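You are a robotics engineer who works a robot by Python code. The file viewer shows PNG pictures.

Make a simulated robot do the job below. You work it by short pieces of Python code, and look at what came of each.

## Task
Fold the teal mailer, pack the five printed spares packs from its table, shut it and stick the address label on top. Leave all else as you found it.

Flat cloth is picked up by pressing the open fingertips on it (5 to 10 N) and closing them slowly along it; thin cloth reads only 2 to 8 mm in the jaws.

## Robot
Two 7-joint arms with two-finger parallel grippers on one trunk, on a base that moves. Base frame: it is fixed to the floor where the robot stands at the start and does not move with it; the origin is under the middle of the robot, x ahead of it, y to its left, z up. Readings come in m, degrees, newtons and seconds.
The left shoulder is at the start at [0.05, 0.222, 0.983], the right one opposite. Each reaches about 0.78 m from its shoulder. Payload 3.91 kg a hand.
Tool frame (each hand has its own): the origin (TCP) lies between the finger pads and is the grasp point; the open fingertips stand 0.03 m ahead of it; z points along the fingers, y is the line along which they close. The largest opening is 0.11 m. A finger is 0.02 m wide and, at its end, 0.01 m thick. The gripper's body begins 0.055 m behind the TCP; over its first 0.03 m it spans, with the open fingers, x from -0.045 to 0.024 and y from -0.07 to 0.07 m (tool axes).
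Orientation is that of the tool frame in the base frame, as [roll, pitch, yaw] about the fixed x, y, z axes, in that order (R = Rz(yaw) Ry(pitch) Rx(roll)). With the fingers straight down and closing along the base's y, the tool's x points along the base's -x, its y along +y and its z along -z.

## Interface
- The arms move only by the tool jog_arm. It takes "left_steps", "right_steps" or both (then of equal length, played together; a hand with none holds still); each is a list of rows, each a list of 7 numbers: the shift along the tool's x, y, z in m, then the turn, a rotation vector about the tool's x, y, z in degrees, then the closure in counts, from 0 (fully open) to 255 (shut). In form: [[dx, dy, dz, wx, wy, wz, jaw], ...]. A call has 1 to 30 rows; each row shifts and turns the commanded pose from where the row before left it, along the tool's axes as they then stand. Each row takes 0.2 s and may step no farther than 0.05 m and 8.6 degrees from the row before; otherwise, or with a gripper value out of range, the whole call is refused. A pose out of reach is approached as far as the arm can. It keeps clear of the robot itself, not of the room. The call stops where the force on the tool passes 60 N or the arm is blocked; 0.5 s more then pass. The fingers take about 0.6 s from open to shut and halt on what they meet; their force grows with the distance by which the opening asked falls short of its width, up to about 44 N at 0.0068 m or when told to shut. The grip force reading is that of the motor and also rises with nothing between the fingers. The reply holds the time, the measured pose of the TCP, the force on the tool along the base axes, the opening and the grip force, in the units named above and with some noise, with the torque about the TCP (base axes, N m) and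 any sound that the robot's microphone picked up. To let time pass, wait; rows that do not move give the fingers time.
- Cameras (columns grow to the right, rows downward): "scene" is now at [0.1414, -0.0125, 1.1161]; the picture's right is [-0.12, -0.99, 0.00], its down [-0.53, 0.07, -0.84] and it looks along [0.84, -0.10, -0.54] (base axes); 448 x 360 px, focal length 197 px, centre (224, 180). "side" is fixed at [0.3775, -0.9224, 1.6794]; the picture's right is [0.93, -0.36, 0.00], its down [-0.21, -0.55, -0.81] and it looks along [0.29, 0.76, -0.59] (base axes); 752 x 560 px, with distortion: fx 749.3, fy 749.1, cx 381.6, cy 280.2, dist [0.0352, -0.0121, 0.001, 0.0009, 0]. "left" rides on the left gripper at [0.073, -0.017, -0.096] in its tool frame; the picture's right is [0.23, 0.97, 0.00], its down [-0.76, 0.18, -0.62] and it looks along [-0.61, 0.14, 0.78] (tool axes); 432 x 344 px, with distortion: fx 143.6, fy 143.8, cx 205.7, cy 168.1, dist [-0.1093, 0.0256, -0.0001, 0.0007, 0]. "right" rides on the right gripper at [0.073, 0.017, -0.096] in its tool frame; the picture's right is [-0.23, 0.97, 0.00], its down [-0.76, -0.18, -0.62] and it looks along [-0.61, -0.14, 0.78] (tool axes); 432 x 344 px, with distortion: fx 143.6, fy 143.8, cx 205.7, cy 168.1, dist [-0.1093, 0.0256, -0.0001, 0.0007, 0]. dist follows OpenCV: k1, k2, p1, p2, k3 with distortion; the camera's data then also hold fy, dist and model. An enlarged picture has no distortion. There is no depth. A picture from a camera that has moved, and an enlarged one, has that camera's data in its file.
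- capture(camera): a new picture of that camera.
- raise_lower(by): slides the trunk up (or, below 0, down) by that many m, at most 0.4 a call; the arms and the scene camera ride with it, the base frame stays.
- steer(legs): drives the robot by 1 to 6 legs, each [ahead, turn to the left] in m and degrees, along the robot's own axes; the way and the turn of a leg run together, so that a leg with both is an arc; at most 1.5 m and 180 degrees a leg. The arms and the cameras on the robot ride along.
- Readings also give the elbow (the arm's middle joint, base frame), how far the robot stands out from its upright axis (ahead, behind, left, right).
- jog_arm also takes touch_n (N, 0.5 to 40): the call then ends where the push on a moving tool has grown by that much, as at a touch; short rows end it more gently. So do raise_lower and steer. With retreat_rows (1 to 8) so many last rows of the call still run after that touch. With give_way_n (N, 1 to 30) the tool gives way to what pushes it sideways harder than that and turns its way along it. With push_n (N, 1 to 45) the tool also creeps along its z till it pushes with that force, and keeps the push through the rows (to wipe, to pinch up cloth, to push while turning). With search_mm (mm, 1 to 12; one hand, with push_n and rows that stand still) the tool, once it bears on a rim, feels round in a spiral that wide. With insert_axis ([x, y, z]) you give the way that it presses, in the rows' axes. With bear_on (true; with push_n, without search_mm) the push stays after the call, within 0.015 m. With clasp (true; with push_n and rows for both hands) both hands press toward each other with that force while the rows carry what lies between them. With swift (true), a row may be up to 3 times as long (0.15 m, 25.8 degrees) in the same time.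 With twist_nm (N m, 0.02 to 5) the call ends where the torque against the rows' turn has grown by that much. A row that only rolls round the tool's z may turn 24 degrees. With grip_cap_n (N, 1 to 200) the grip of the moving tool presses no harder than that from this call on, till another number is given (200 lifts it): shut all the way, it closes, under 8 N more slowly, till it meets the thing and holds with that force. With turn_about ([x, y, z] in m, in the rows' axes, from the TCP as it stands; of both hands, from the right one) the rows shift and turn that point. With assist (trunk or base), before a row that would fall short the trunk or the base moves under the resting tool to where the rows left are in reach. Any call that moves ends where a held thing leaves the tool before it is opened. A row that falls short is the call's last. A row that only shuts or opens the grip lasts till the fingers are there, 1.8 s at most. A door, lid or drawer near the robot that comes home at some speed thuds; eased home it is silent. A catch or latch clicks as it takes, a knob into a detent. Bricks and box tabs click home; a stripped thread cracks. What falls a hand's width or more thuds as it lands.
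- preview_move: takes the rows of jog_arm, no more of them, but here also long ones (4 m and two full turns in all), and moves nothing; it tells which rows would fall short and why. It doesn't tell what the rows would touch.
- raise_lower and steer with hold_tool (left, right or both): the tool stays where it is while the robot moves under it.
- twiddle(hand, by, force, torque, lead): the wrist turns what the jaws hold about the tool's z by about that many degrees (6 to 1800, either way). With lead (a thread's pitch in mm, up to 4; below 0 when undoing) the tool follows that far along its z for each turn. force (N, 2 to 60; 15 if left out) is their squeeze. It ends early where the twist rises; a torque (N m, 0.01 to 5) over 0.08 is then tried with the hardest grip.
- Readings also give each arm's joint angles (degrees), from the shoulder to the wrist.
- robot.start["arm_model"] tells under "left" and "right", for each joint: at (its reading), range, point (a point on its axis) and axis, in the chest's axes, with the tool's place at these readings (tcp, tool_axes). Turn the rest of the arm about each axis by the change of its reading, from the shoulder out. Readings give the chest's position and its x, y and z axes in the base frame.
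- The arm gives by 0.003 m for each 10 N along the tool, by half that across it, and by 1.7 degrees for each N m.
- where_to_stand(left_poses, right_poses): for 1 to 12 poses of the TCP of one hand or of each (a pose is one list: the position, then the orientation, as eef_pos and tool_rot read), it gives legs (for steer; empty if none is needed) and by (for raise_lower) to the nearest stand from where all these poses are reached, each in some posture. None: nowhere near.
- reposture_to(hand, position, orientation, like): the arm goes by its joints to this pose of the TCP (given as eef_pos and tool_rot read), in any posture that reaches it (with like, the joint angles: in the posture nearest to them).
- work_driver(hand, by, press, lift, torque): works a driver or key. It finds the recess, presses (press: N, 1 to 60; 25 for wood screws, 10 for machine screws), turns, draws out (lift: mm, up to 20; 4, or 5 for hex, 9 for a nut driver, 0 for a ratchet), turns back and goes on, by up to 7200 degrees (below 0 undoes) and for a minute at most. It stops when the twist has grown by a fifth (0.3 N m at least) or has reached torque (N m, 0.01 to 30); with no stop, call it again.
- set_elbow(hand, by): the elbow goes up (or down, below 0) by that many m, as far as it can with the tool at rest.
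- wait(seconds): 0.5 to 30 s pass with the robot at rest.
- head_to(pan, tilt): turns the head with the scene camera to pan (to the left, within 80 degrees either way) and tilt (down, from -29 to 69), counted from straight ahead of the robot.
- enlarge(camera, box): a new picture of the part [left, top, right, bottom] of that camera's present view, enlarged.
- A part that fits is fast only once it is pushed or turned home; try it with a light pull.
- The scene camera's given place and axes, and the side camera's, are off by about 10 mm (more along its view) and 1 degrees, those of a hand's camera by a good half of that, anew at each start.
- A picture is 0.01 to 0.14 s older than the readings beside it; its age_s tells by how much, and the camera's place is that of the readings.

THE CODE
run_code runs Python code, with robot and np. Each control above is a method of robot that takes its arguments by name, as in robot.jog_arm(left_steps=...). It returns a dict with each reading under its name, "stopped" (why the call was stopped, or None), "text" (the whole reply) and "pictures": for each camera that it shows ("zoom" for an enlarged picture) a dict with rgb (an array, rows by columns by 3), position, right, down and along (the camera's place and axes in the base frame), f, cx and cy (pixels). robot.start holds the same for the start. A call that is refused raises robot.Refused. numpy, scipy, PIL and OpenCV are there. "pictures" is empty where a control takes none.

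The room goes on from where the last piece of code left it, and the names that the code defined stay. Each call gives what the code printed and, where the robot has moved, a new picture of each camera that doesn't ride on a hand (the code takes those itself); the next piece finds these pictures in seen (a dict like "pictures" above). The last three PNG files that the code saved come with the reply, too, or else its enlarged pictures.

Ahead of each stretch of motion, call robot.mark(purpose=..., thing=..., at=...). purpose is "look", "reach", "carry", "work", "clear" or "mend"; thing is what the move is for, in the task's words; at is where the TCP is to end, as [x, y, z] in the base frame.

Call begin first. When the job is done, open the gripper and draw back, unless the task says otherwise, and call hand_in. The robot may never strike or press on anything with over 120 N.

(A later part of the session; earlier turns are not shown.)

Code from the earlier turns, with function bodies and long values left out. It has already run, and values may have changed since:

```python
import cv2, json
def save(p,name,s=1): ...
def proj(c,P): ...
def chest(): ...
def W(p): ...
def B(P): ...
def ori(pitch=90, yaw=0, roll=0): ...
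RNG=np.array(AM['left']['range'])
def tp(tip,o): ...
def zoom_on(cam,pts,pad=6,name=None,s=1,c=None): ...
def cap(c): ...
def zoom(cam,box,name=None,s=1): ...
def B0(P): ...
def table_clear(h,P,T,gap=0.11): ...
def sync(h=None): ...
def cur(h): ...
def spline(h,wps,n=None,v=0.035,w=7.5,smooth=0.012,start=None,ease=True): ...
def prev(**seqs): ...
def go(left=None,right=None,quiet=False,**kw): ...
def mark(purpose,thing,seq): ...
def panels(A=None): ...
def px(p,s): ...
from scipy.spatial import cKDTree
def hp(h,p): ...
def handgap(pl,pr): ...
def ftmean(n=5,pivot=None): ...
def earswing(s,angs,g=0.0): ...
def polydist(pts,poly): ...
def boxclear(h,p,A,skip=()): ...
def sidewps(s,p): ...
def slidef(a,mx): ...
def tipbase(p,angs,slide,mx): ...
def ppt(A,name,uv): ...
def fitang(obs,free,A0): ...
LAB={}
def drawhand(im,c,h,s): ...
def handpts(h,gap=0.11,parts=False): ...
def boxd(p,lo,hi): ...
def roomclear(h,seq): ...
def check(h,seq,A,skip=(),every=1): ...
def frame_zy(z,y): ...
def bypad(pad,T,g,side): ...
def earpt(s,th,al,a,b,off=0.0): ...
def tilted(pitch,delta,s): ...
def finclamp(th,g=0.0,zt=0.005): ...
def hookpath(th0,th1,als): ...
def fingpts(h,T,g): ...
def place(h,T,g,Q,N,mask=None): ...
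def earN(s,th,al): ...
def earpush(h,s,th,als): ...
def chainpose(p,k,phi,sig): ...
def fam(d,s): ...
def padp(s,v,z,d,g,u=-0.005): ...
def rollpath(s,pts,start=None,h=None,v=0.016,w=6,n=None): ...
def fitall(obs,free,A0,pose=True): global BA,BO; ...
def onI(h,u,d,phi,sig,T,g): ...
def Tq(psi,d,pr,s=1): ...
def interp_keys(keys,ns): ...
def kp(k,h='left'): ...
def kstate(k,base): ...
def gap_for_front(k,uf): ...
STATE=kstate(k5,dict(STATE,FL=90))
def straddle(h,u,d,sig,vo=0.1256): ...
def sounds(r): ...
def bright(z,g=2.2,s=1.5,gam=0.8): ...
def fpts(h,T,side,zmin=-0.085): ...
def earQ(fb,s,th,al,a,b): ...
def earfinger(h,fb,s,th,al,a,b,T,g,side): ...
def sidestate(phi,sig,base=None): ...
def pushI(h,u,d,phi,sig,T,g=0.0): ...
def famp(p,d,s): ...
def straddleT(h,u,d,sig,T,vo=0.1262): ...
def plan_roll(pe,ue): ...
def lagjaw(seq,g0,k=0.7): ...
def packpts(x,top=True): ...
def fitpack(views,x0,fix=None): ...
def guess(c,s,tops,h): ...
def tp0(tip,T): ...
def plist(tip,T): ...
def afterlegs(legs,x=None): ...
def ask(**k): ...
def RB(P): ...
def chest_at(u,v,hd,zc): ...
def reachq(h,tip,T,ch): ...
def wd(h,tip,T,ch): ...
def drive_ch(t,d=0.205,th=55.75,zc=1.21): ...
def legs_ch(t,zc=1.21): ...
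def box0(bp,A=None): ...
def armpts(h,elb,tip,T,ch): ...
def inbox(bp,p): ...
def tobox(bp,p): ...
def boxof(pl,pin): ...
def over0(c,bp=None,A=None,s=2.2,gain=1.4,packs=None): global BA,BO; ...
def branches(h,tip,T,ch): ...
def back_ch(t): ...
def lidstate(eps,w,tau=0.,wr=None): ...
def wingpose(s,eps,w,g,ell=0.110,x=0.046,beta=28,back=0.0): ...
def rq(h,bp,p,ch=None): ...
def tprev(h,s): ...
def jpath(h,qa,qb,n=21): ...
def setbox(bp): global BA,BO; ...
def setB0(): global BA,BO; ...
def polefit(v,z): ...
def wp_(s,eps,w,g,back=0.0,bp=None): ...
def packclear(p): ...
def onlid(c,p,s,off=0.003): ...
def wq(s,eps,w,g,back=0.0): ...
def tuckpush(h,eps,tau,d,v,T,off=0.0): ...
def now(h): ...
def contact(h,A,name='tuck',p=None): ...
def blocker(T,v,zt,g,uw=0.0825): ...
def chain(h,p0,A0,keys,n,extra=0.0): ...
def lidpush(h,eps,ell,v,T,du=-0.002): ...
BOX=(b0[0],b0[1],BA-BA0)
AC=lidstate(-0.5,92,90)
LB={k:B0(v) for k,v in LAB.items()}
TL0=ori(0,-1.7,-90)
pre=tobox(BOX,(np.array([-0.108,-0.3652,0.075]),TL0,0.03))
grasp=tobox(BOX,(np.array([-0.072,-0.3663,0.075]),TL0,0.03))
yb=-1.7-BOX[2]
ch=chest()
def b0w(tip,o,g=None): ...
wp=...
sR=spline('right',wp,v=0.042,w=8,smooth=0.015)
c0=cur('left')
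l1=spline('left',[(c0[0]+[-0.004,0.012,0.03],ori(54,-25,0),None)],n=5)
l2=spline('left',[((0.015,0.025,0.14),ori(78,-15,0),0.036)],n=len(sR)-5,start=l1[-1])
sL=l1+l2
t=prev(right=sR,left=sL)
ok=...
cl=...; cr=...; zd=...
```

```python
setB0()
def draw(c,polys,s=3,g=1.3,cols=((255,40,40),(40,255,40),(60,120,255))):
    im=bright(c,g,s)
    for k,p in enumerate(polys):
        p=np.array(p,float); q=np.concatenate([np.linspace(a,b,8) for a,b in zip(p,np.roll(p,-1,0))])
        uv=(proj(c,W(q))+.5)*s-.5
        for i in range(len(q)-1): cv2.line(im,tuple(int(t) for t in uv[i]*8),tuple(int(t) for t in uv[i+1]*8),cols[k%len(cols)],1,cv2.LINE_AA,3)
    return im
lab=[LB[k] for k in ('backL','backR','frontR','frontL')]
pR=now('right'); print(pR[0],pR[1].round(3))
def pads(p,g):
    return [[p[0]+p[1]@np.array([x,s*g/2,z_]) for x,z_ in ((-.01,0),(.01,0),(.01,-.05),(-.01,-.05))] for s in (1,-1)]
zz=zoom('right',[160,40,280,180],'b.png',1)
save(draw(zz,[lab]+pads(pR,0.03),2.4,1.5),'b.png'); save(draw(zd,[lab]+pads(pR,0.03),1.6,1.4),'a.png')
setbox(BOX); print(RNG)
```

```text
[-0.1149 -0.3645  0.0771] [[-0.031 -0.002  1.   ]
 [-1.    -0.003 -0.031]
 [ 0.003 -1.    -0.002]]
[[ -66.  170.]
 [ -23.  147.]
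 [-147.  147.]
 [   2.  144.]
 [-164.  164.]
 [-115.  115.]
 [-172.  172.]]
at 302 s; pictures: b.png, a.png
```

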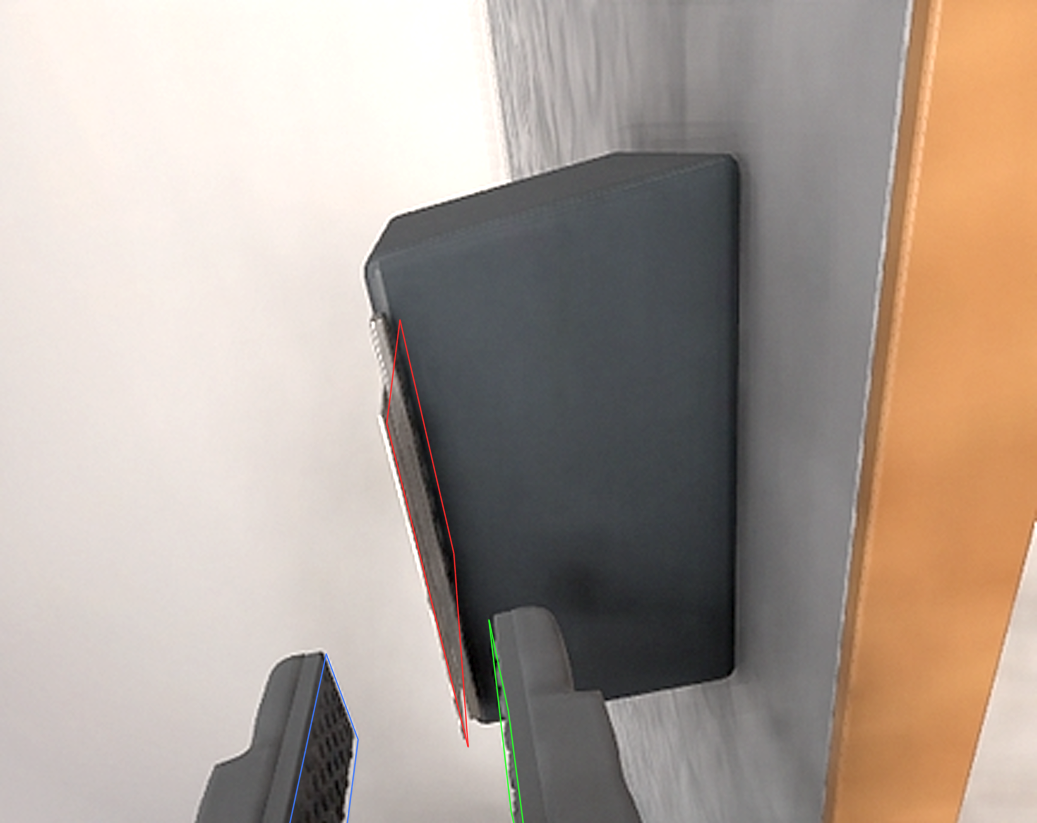

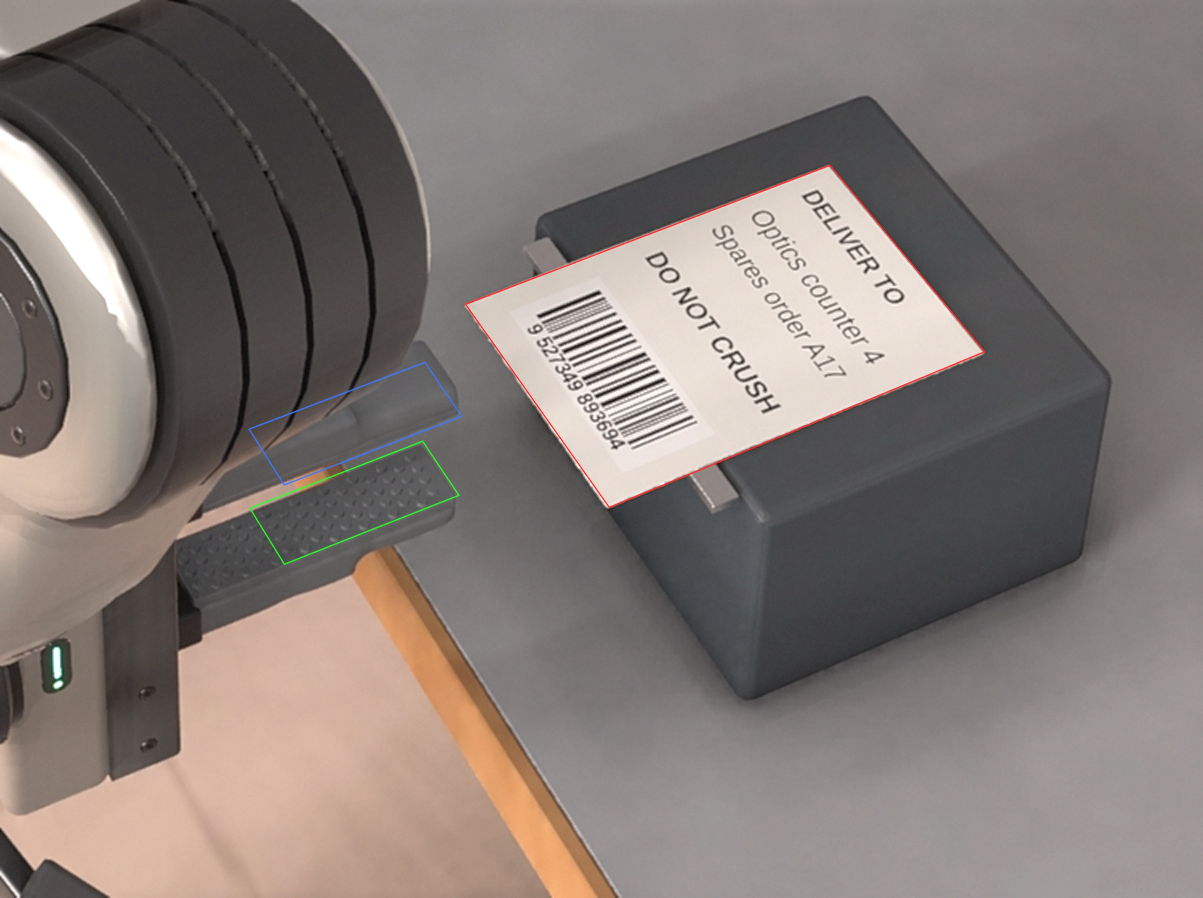

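```python
setB0(); sync('right')
TL0=ori(0,-1.7,-90)
g1=spline('right',[((-0.0715,-0.3662,0.0757),TL0,0.02)],n=5)
g2=[(g1[-1][0],TL0,0.02),(g1[-1][0],TL0,0.0),(g1[-1][0],TL0,0.0)]
t=prev(right=g1+g2)
if 'every row' in t:
    mark('reach','address label',g1)
    r=go(right=g1+g2)
    zd=zoom_on('side',[(-.15,-.31,0.03),(.04,-.44,0.03),(-.15,-.44,0.03),(.04,-.31,.1),(-.15,-.31,.1)],name='a.png')
    zz=zoom('right',[150,60,290,200],'b.png',1)
    pR=now('right'); save(draw(zz,[lab],2.2,1.5),'b.png'); save(draw(zd,[lab]+pads(pR,0.0)[:1],1.6,1.4),'a.png')
```

```text
preview: every row is in reach
t 304.6 stopped None
 l tip [0.108  0.0908 0.1407] z [ 0.21 -0.02 -0.98] F [-0.   0.8 -0.6] M [ 0.02 -0.02 -0.01] gap 0.0362 gf 0.2 q [ 88  12 -98  81  79 -74  56]
 r tip [-0.0714 -0.3667  0.0757] z [ 1.   -0.03  0.  ] F [ 0.5 -0.3  3.3] M [-0.05 -0.1   0.01] gap 0.0000 gf 24.5 q [  14   77 -108  109  -78 -101   61]
  * left_mean force: [0.01, -0.16, 0.06]
  * right_mean force: [0.04, -0.11, 0.62]
  * right joints allow a turn about the tool's z of: [110.0, -230.0]
  * stops so far: 1, the hardest at 65 N
at 305 s; pictures: scene, side, b.png, a.png
```

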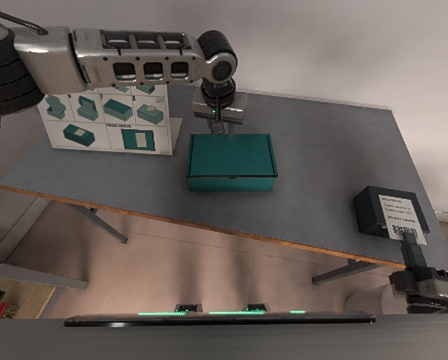

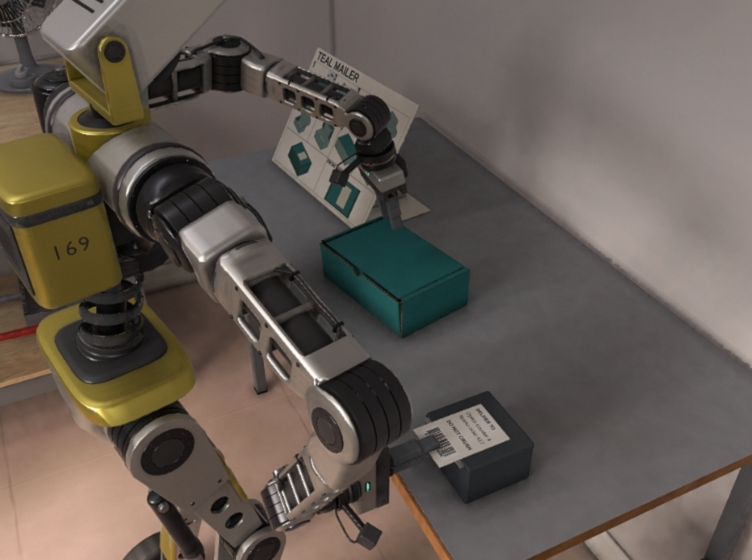

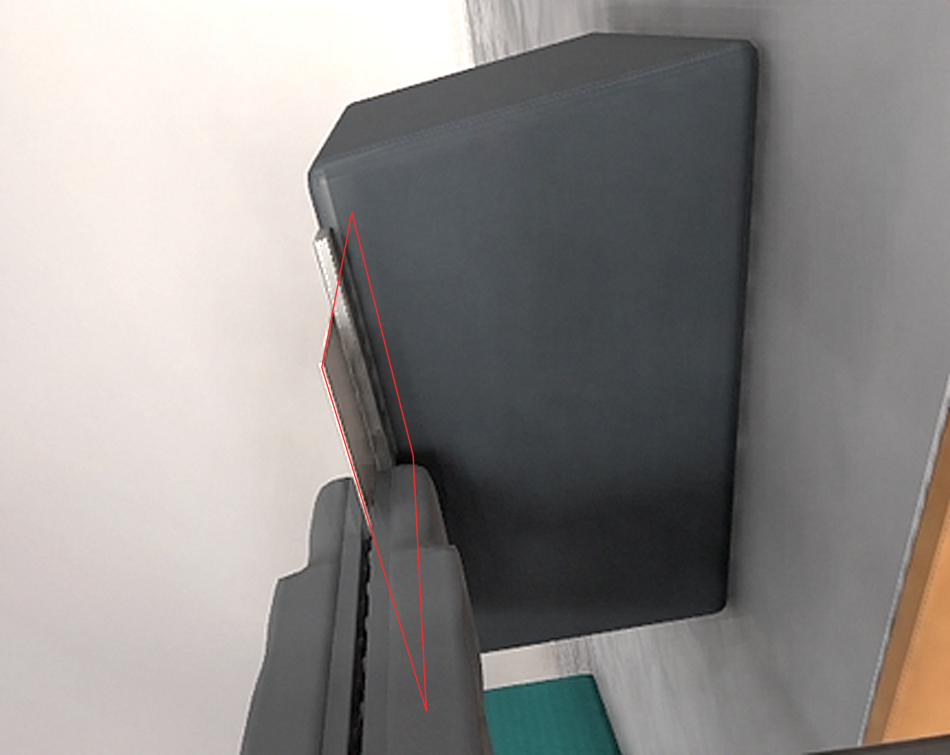

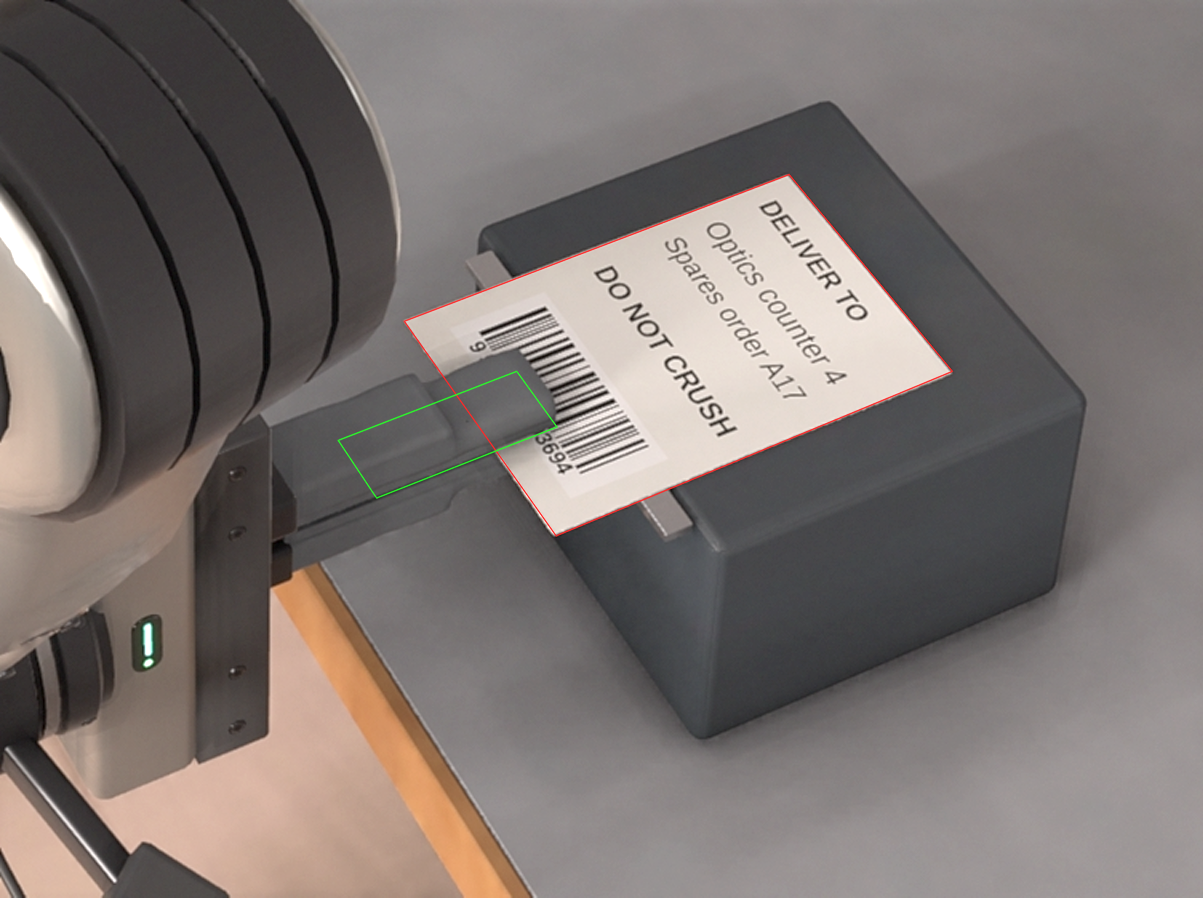

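```python
pG=now('right'); print(pG[0])
LT=[(np.array(q)-pG[0])@pG[1] for q in lab]  # label corners in the fingertip frame
print(np.round(LT,4))
c0=cur('right'); ax=c0[1][:,2]
pl=[(c0[0]-d*ax+[0,0,dz],c0[1],0.0) for d,dz in ((0.004,0.0007),(0.009,0.0016),(0.014,0.003),(0.019,0.005),(0.024,0.008))]
t=prev(right=pl)
if 'every row' in t:
    mark('work','address label off its dispenser',pl)
    r=go(right=pl,touch_n=14)
    zd=zoom_on('side',[(-.15,-.31,0.03),(.04,-.44,0.03),(-.15,-.44,0.03),(.04,-.31,.1),(-.15,-.31,.1)],name='a.png')
    zz=zoom('right',[150,60,290,200],'b.png',1)
    pR=now('right'); lh=[pR[0]+pR[1]@q for q in LT]
    save(draw(zz,[lh],2.2,1.5),'b.png'); save(draw(zd,[lh,lab],1.6,1.4),'a.png')
```

```text
[-0.0714 -0.3667  0.0757]
[[-0.0378  0.0005  0.0974]
 [ 0.0379  0.0001  0.0971]
 [ 0.0382  0.0015 -0.0163]
 [-0.038   0.0013 -0.0166]]
preview: every row is in reach
t 306.1 stopped None
 l tip [0.1081 0.0906 0.1407] z [ 0.21 -0.02 -0.98] F [0.1 1.  0.5] M [ 0.01 -0.   -0.02] gap 0.0362 gf 0.0 q [ 88  12 -98  81  79 -74  56]
 r tip [-0.0956 -0.3653  0.0823] z [ 1.   -0.03 -0.01] F [-0.6  0.5 -0.4] M [0.03 0.04 0.  ] gap 0.0000 gf 24.3 q [  11   78 -109  111  -80 -104   60]
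  * right joints allow a turn about the tool's z of: [110.0, -230.0]
  * stops so far: 1, the hardest at 65 N
at 306 s; pictures: scene, side, b.png, a.png
```

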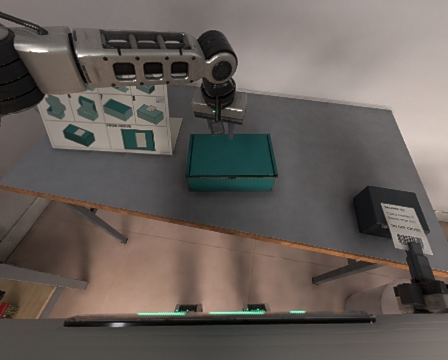

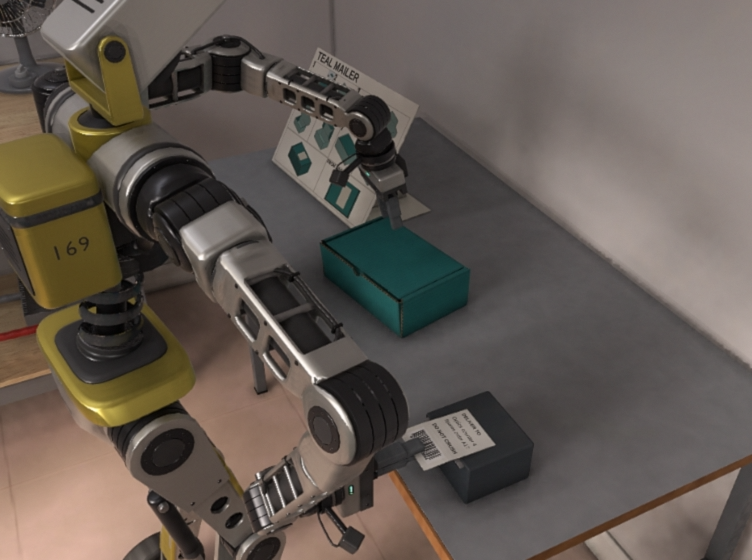

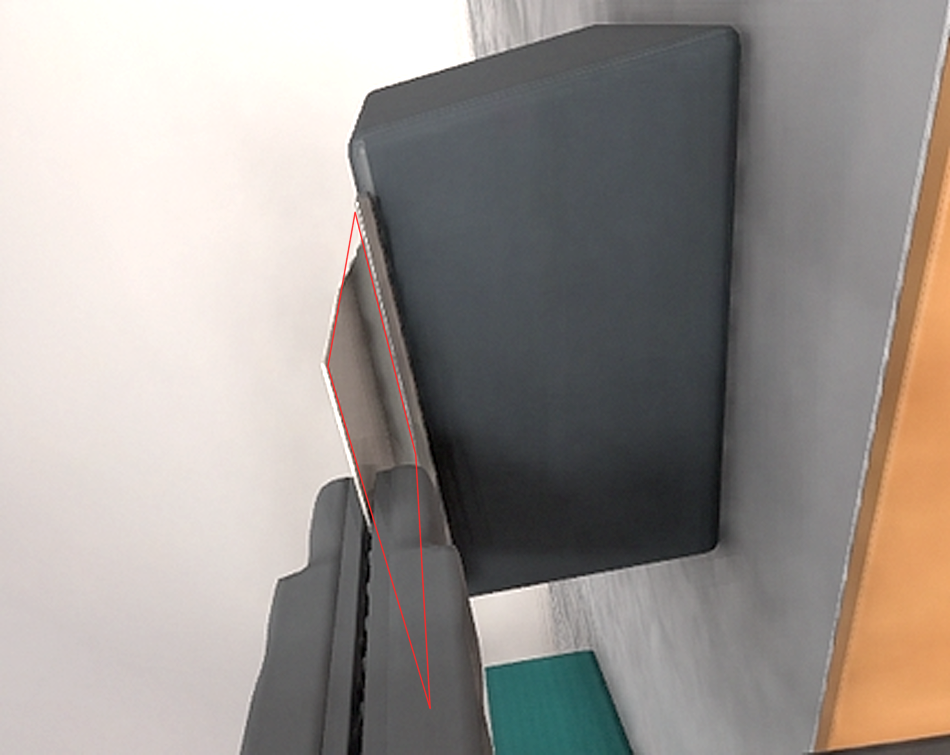

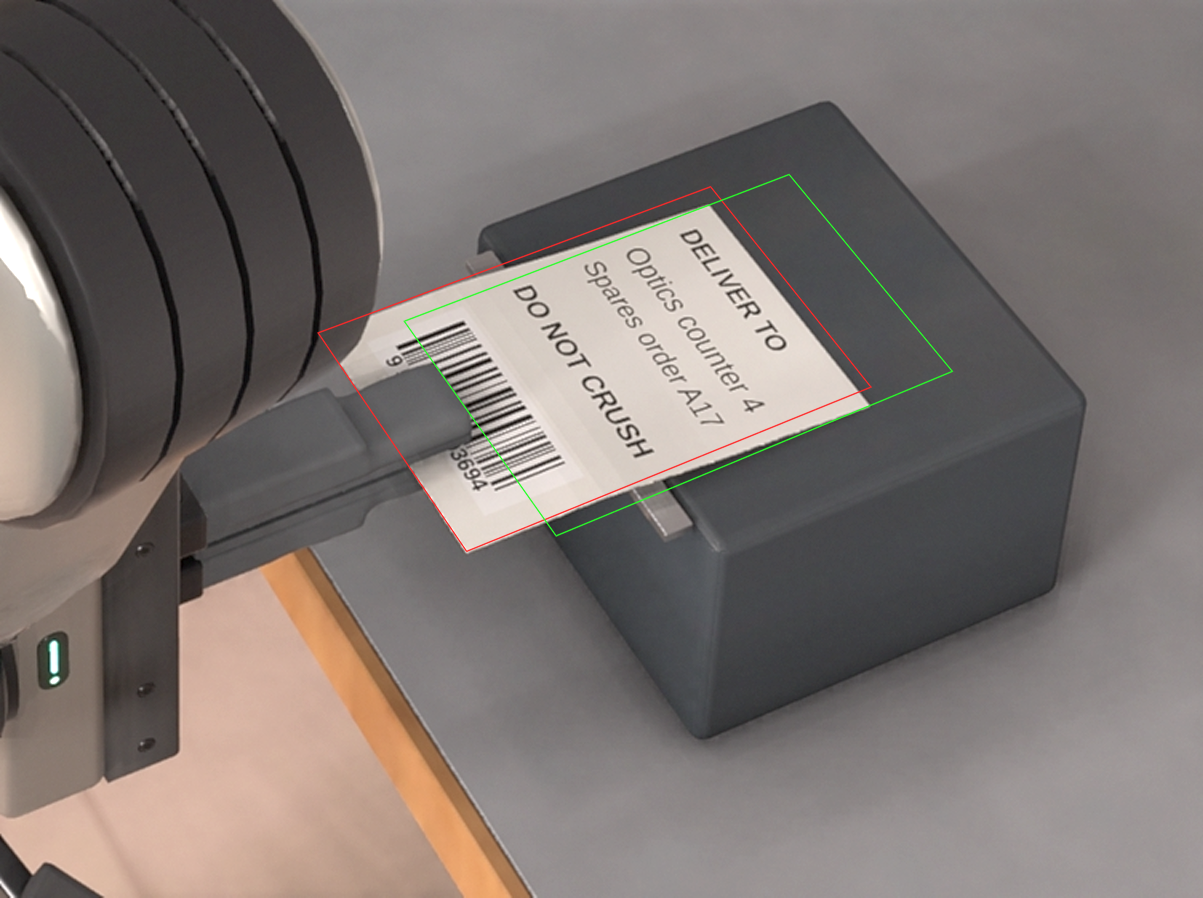

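```python
sR=spline('right',[((-0.103,-0.362,0.128),ori(-7,-1.5,-90),0.0),((-0.07,-0.20,0.148),ori(-6,4,-90),0.0)],v=0.028,smooth=0.012)
for p in sR: print(p[0].round(3),wd('right',p[0],p[1],ch),roomclear('right',[p]),round(table_clear('right',*tp(p[0],p[1]),p[2]),3))
t=prev(right=sR)
if 'every row' in t:
    mark('carry','address label',sR)
    r=go(right=sR)
    pR=now('right'); lh=[pR[0]+pR[1]@q for q in LT]
    zd=zoom_on('side',lh+[q-[0,0,0.08] for q in lh],pad=15,name='a.png')
    zs=zoom_on('scene',lh+[q-[0,0,0.08] for q in lh],pad=15,name='c.png')
    zz=zoom('right',[150,50,310,200],'b.png',1)
    save(draw(zz,[lh],2.2,1.3),'b.png'); save(draw(zd,[lh],1.5,1.4),'a.png'); save(draw(zs,[lh],2,1.3),'c.png')
```

```text
[-0.098 -0.364  0.097] 0.359 card 0.661 disp 0.012 0.07
[-0.101 -0.36   0.12 ] 0.348 card 0.660 disp 0.035 0.077
[-0.099 -0.341  0.13 ] 0.336 card 0.644 disp 0.044 0.079
[-0.094 -0.316  0.134] 0.324 card 0.621 disp 0.046 0.078
[-0.088 -0.29   0.137] 0.314 card 0.596 disp 0.053 0.077
[-0.083 -0.264  0.14 ] 0.305 card 0.572 disp 0.068 0.077
[-0.078 -0.239  0.143] 0.297 card 0.547 disp 0.086 0.077
[-0.073 -0.213  0.146] 0.291 card 0.523 disp 0.090 0.077
[-0.07  -0.2    0.148] 0.288 card 0.511 disp 0.089 0.078
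preview: every row is in reach
t 308.2 stopped None
 l tip [0.1081 0.0907 0.1406] z [ 0.21 -0.02 -0.98] F [ 0.4  0.2 -0.3] M [-0.01 -0.01  0.  ] gap 0.0362 gf 0.0 q [ 88  12 -98  81  80 -74  56]
 r tip [-0.0707 -0.1997  0.1463] z [0.99 0.07 0.11] F [ 0.2 -0.2  0.2] M [-0.03  0.01  0.01] gap 0.0000 gf 24.7 q [  18   65 -106  129  -87 -103   26]
  * right joints allow a turn about the tool's z of: [140.0, -200.0]
  * stops so far: 1, the hardest at 65 N
  ! right off by [-0.0007  0.0004 -0.0018] 0.2 deg
at 308 s; pictures: scene, side, b.png, a.png, c.png
```

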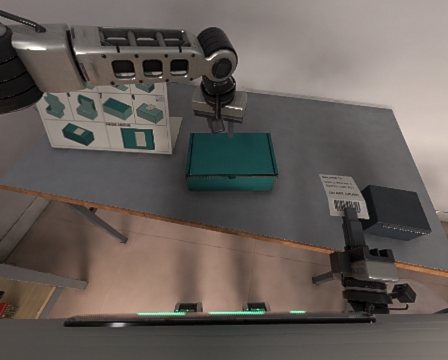

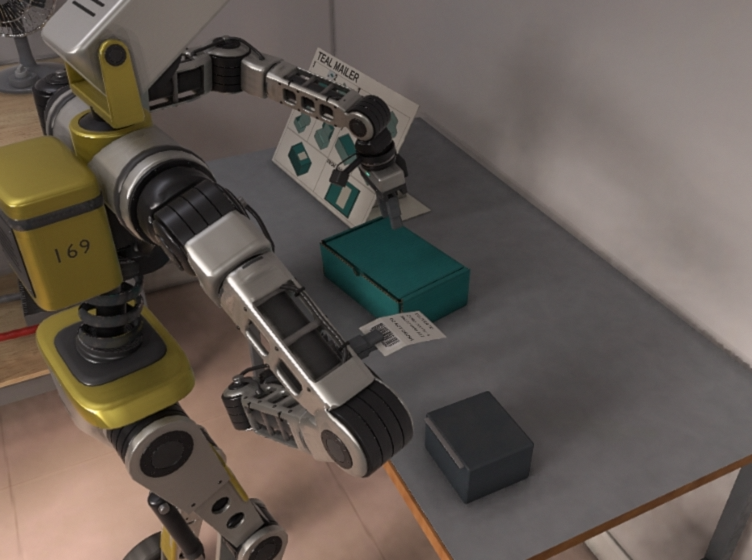

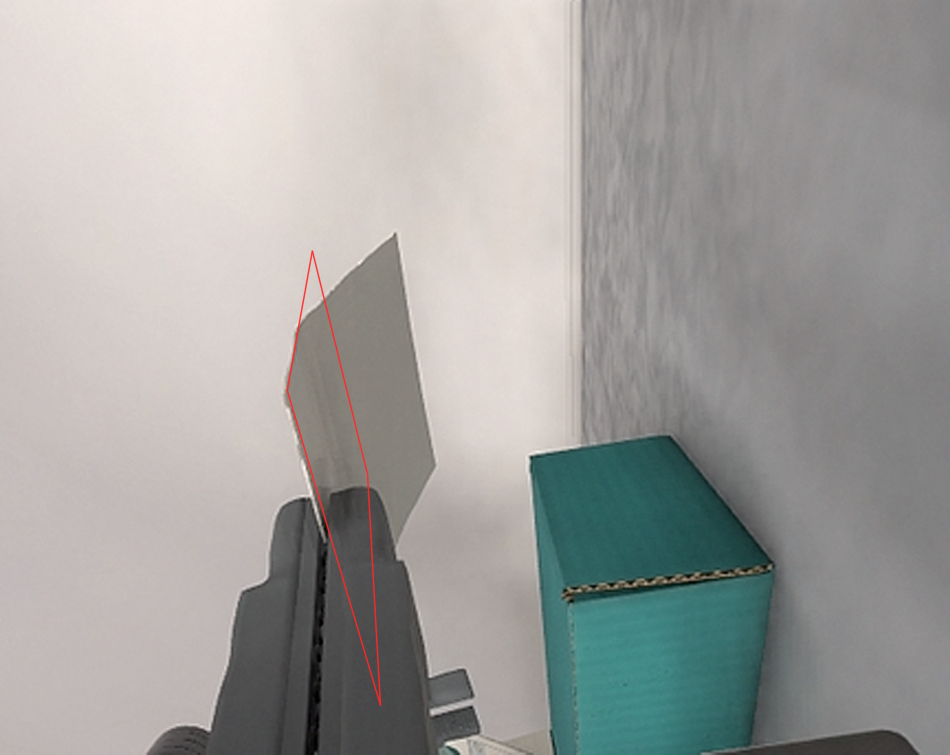

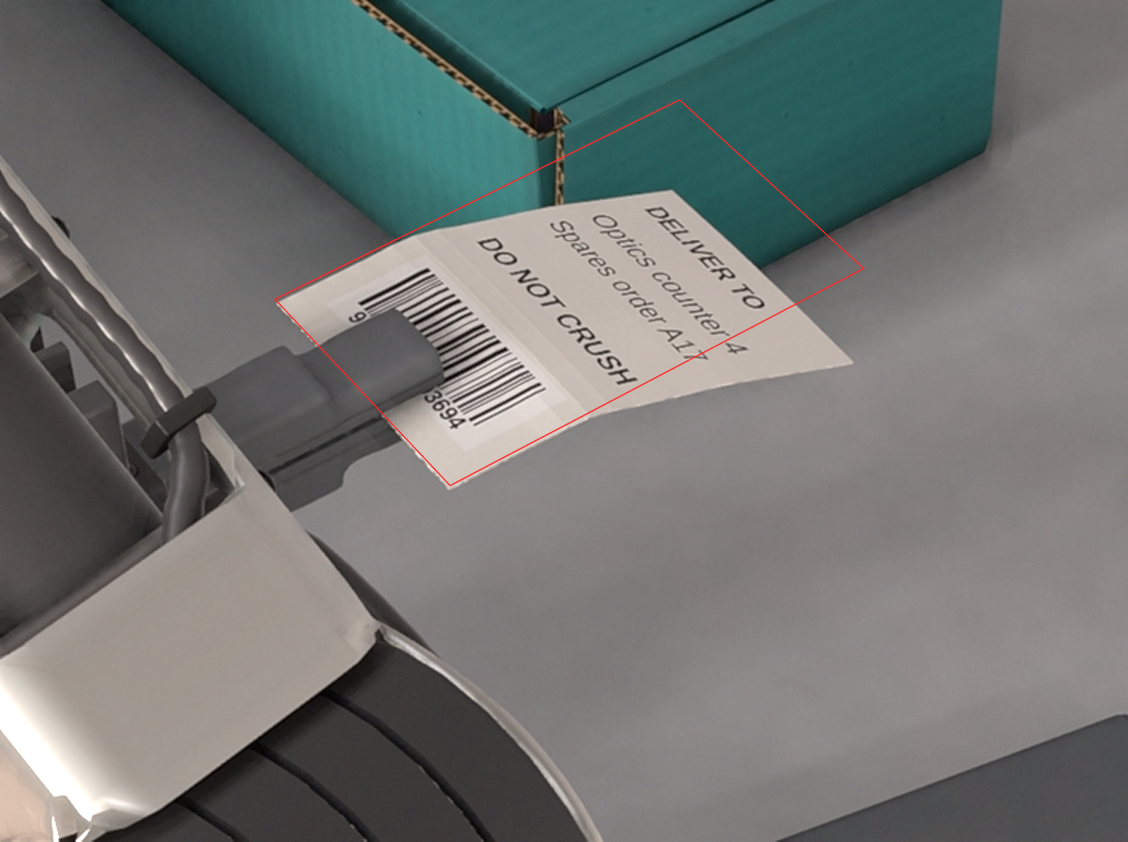

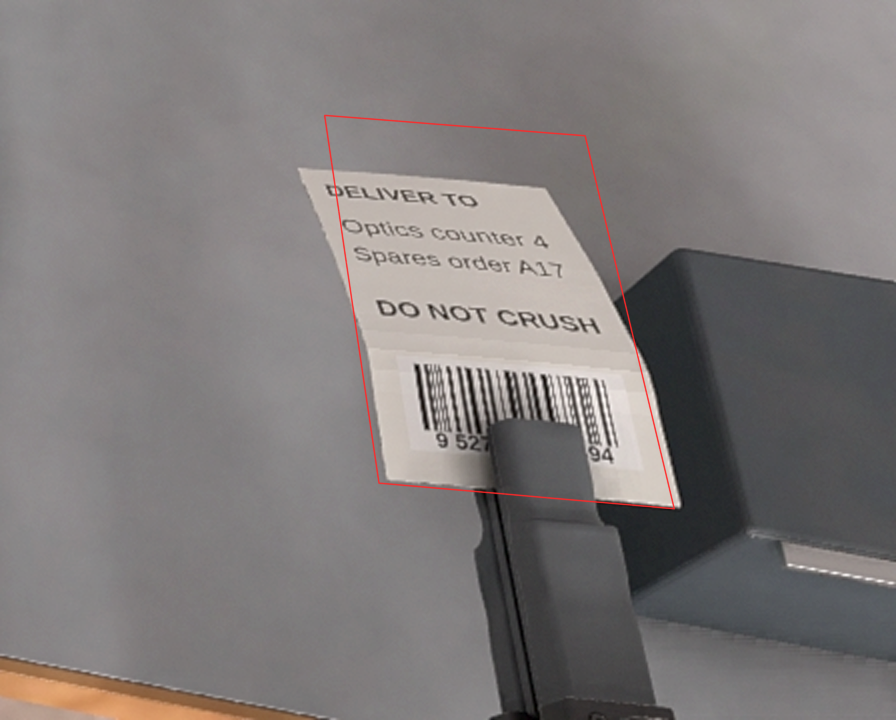

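```python
setbox(BOX); sync()
def labelpts(p,a1=20,a2=4.5):
    z=[-0.0165,0.0212]; y=[0.0,0.0]
    for a in (a1,a1+a2): z.append(z[-1]+0.038*np.cos(np.radians(a))); y.append(y[-1]+0.038*np.sin(np.radians(a)))
    return [p[0]+p[1]@np.array([s*0.038,y[i],z[i]]) for s,I in ((1,range(4)),(-1,range(3,-1,-1))) for i in I]
print(cur('right')[0])
sR=spline('right',[((-0.06,-0.07,0.142),ori(-3,0,-90),0.0),((-0.0344,-0.02,0.127),ori(0,0,-90),0.0)],v=0.03,smooth=0.015)
Ln=now('left'); Lp=B(hp('left',Ln))
for p in sR:
    lp=np.array(labelpts(p)); dense=np.concatenate([np.linspace(lp[i],lp[7-i],8) for i in range(4)])
    print(p[0].round(3),rq('right',BOX,p,ch)[0],boxclear('right',p,AC)[0],round(handgap(Ln,p),3),'far end',lp[3].round(3),round(cKDTree(Lp).query(dense)[0].min(),3))
t=prev(right=sR)
TGT=[(0.057,0.018,0.0855),(0.057,-0.058,0.0855),(-0.057,-0.058,0.084),(-0.057,0.018,0.084)]
lidp=panels(AC)['lid']+[0,0,0.0015]
def looklab(a1=20,a2=4.5):
    global zd,zs,cl,cr
    pR=now('right'); lh=labelpts(pR,a1,a2)
    zd=zoom_on('side',list(lidp)+[q+[0,0,0.05] for q in lidp],pad=6,name='a.png')
    zs=zoom_on('scene',list(lidp),pad=12,name='c.png')
    cl=cap('left'); cr=zoom('right',[150,50,310,200],'b.png',1)
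    save(np.hstack([draw(cl,[lh,TGT,lidp],1.8,1.3),cv2.resize(draw(cr,[lh,TGT,lidp],1.8,1.3),(660,619))]),'b.png'); save(draw(zd,[lh,TGT,lidp],1.5,1.5),'a.png'); save(draw(zs,[lh,TGT,lidp],2,1.3),'c.png')
if 'every row' in t:
    mark('carry','address label',sR)
    r=go(right=sR); looklab()
```

```text
[-0.2099 -0.2298  0.1463]
[-0.2   -0.22   0.146] 0.29 0.1518 0.247 far end [-0.111 -0.267  0.127] 0.194
[-0.181 -0.2    0.145] 0.292 0.1263 0.22 far end [-0.091 -0.245  0.126] 0.172
[-0.162 -0.179  0.145] 0.296 0.1019 0.194 far end [-0.072 -0.224  0.124] 0.152
[-0.144 -0.159  0.144] 0.302 0.0795 0.168 far end [-0.052 -0.202  0.123] 0.131
[-0.125 -0.139  0.144] 0.309 0.0615 0.143 far end [-0.033 -0.181  0.122] 0.111
[-0.106 -0.119  0.143] 0.319 0.0511 0.12 far end [-0.014 -0.16   0.121] 0.087
[-0.087 -0.098  0.143] 0.331 0.0464 0.098 far end [ 0.006 -0.138  0.12 ] 0.064
[-0.068 -0.078  0.142] 0.344 0.0392 0.081 far end [ 0.025 -0.116  0.118] 0.043
[-0.053 -0.056  0.137] 0.359 0.0346 0.065 far end [ 0.039 -0.094  0.112] 0.022
[-0.041 -0.032  0.131] 0.376 0.0284 0.044 far end [ 0.051 -0.07   0.103] 0.021
[-0.034 -0.02   0.127] 0.385 0.0253 0.035 far end [ 0.057 -0.058  0.098] 0.018
preview: every row is in reach
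t 310.8 stopped None
 l tip [0.0161 0.0257 0.1406] z [ 0.2  -0.05 -0.98] F [-0.3  0.2 -0.4] M [-0.02 -0.    0.02] gap 0.0362 gf 0.0 q [ 88  12 -98  81  80 -74  56]
 r tip [-0.0344 -0.0204  0.1293] z [1. 0. 0.] F [0.4 0.2 0.3] M [-0.05 -0.04 -0.02] gap 0.0000 gf 23.9 q [ 35  25 -91 107 -56 -86   8]
  * right joints allow a turn about the tool's z of: [180.0, -220.0]
  * stops so far: 1, the hardest at 65 N
  ! right off by [ 0.     -0.0006  0.0023] 0.3 deg
at 311 s; pictures: scene, side, b.png, a.png, c.png
```

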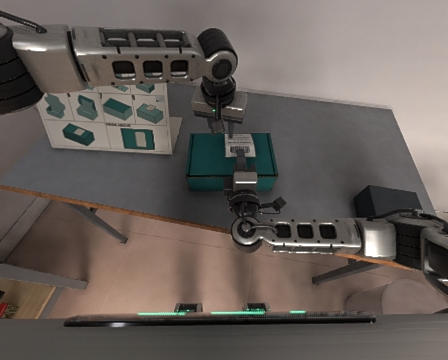

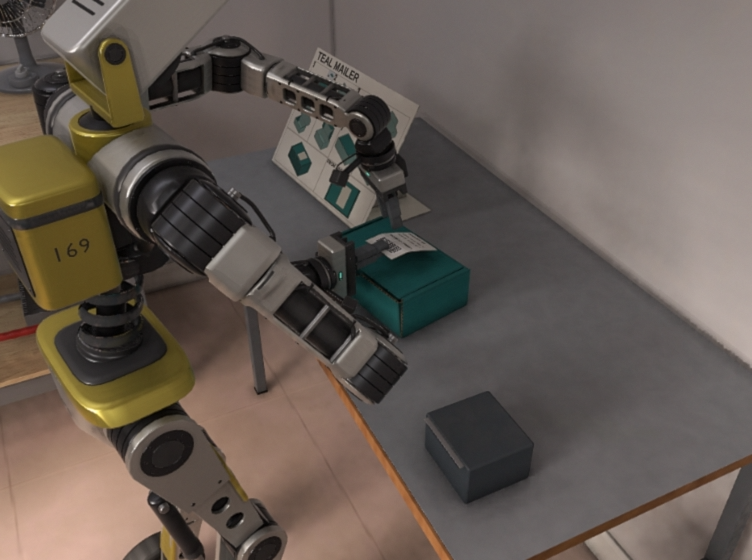

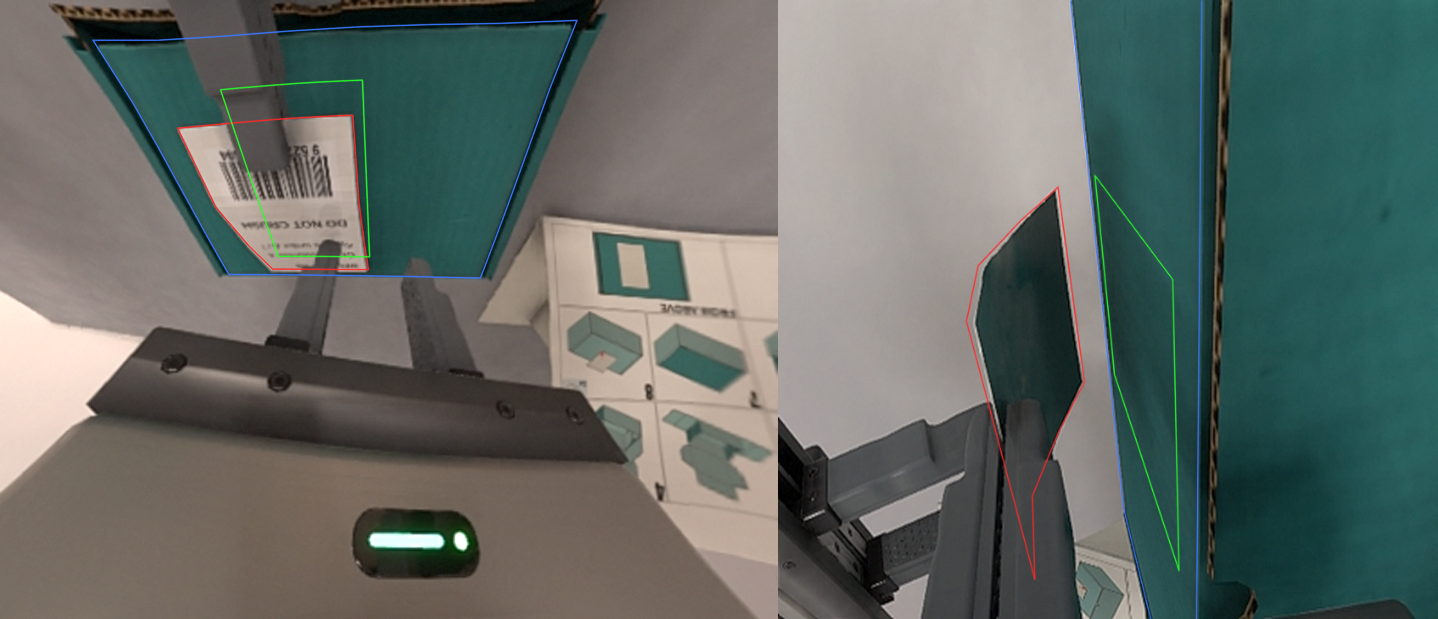

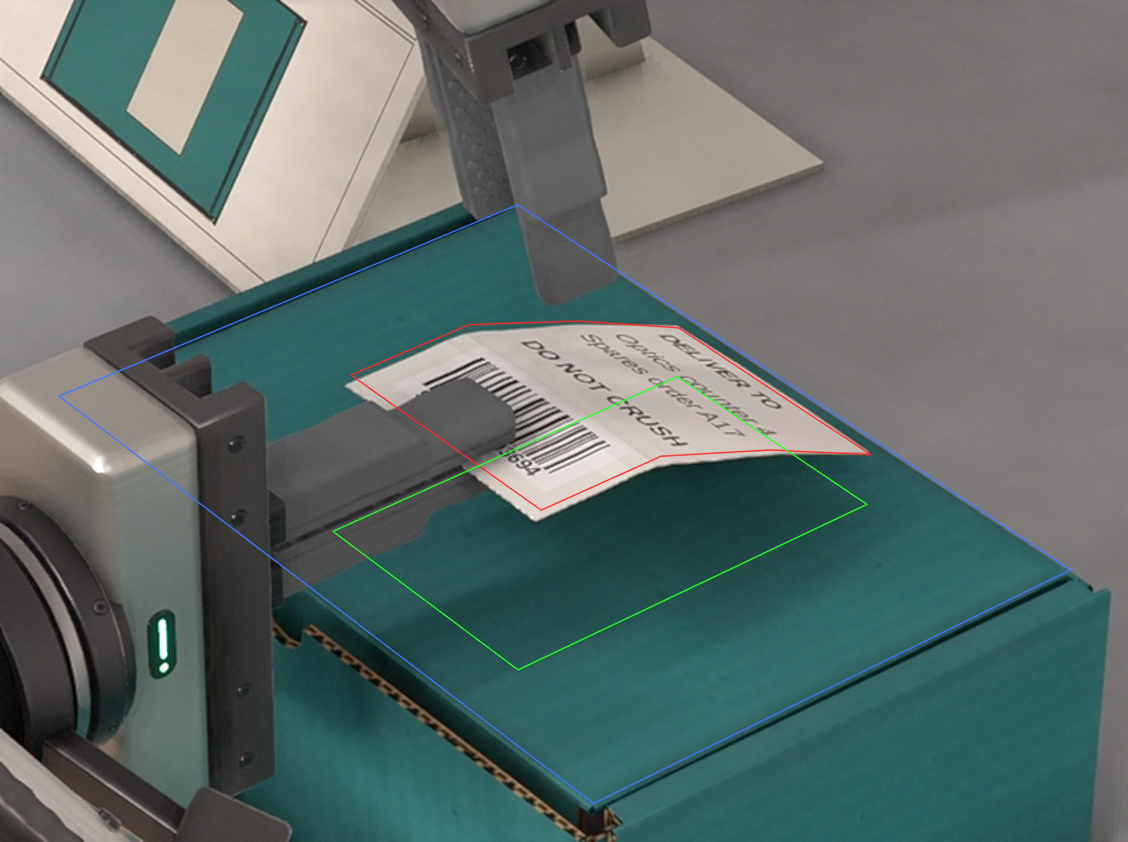

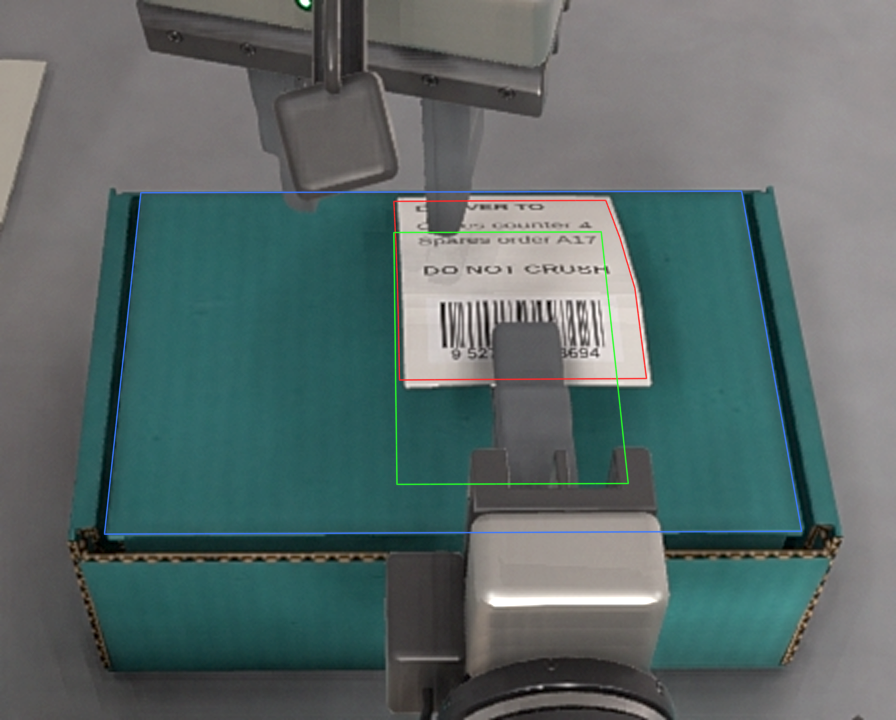

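```python
sync()
sR=spline('right',[((-0.0348,-0.0193,0.116),ori(1,0,-90),0.0),((-0.0392,-0.0193,0.0985),ori(15,0,-90),0.0)],n=7,smooth=0.004)
Tz=ori(87,0,0)
sL=spline('left',[((0.036,-0.015,0.125),ori(85,-3,0),0.036),((0.037,-0.02,0.095),Tz,0.036)],n=7,smooth=0.008)
for p,q in zip(sR,sL):
    print(p[0].round(4),boxclear('right',p,AC),round(table_clear('right',*tp(p[0],p[1]),p[2]),3),'| L',q[0].round(3),round(handgap(q,p),3),rq('left',BOX,q,ch)[0])
t=prev(right=sR,left=sL)
if 'every row' in t and min(handgap(q,p) for p,q in zip(sR,sL))>0.015:
    mark('carry','address label',sR)
    r=go(right=sR,left=sL); looklab(-3,-11)
```

```text
[-0.0346 -0.0199  0.1228] (0.0215, 'fing', 'F') 0.053 | L [0.019 0.021 0.139] 0.038 0.479
[-0.0352 -0.0193  0.1144] (0.0146, 'fing', 'lid') 0.048 | L [0.023 0.011 0.135] 0.044 0.495
[-0.0361 -0.0193  0.1108] (0.0123, 'fing', 'lid') 0.049 | L [0.028 0.001 0.131] 0.051 0.511
[-0.037  -0.0193  0.1073] (0.0102, 'fing', 'lid') 0.05 | L [ 0.033 -0.009  0.127] 0.054 0.527
[-0.0379 -0.0193  0.1038] (0.008, 'fing', 'lid') 0.051 | L [ 0.036 -0.016  0.118] 0.051 0.539
[-0.0388 -0.0193  0.1003] (0.0056, 'fing', 'lid') 0.052 | L [ 0.037 -0.019  0.103] 0.044 0.548
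[-0.0392 -0.0193  0.0985] (0.0039, 'fing', 'lid') 0.053 | L [ 0.037 -0.02   0.095] 0.041 0.552
preview: every row is in reach
t 312.6 stopped None
 l tip [ 0.0359 -0.0199  0.0945] z [ 0.05 -0.   -1.  ] F [-0.   0.3 -0.8] M [ 0.   -0.03 -0.02] gap 0.0362 gf 0.1 q [ 81  -6 -97  48  85 -78  55]
 r tip [-0.0405 -0.0185  0.0955] z [ 0.96 -0.   -0.27] F [ 1.1 -0.9  0.1] M [ 0.02  0.02 -0.02] gap 0.0000 gf 24.7 q [ 34  25 -87 110 -39 -85   1]
  * left joints allow a turn about the tool's z of: [220.0, -110.0]
  * right joints allow a turn about the tool's z of: [190.0, -230.0]
  * stops so far: 1, the hardest at 65 N
  ! right off by [-0.0012  0.001  -0.0028] 0.5 deg
at 313 s; pictures: scene, side, b.png, a.png, c.png
```

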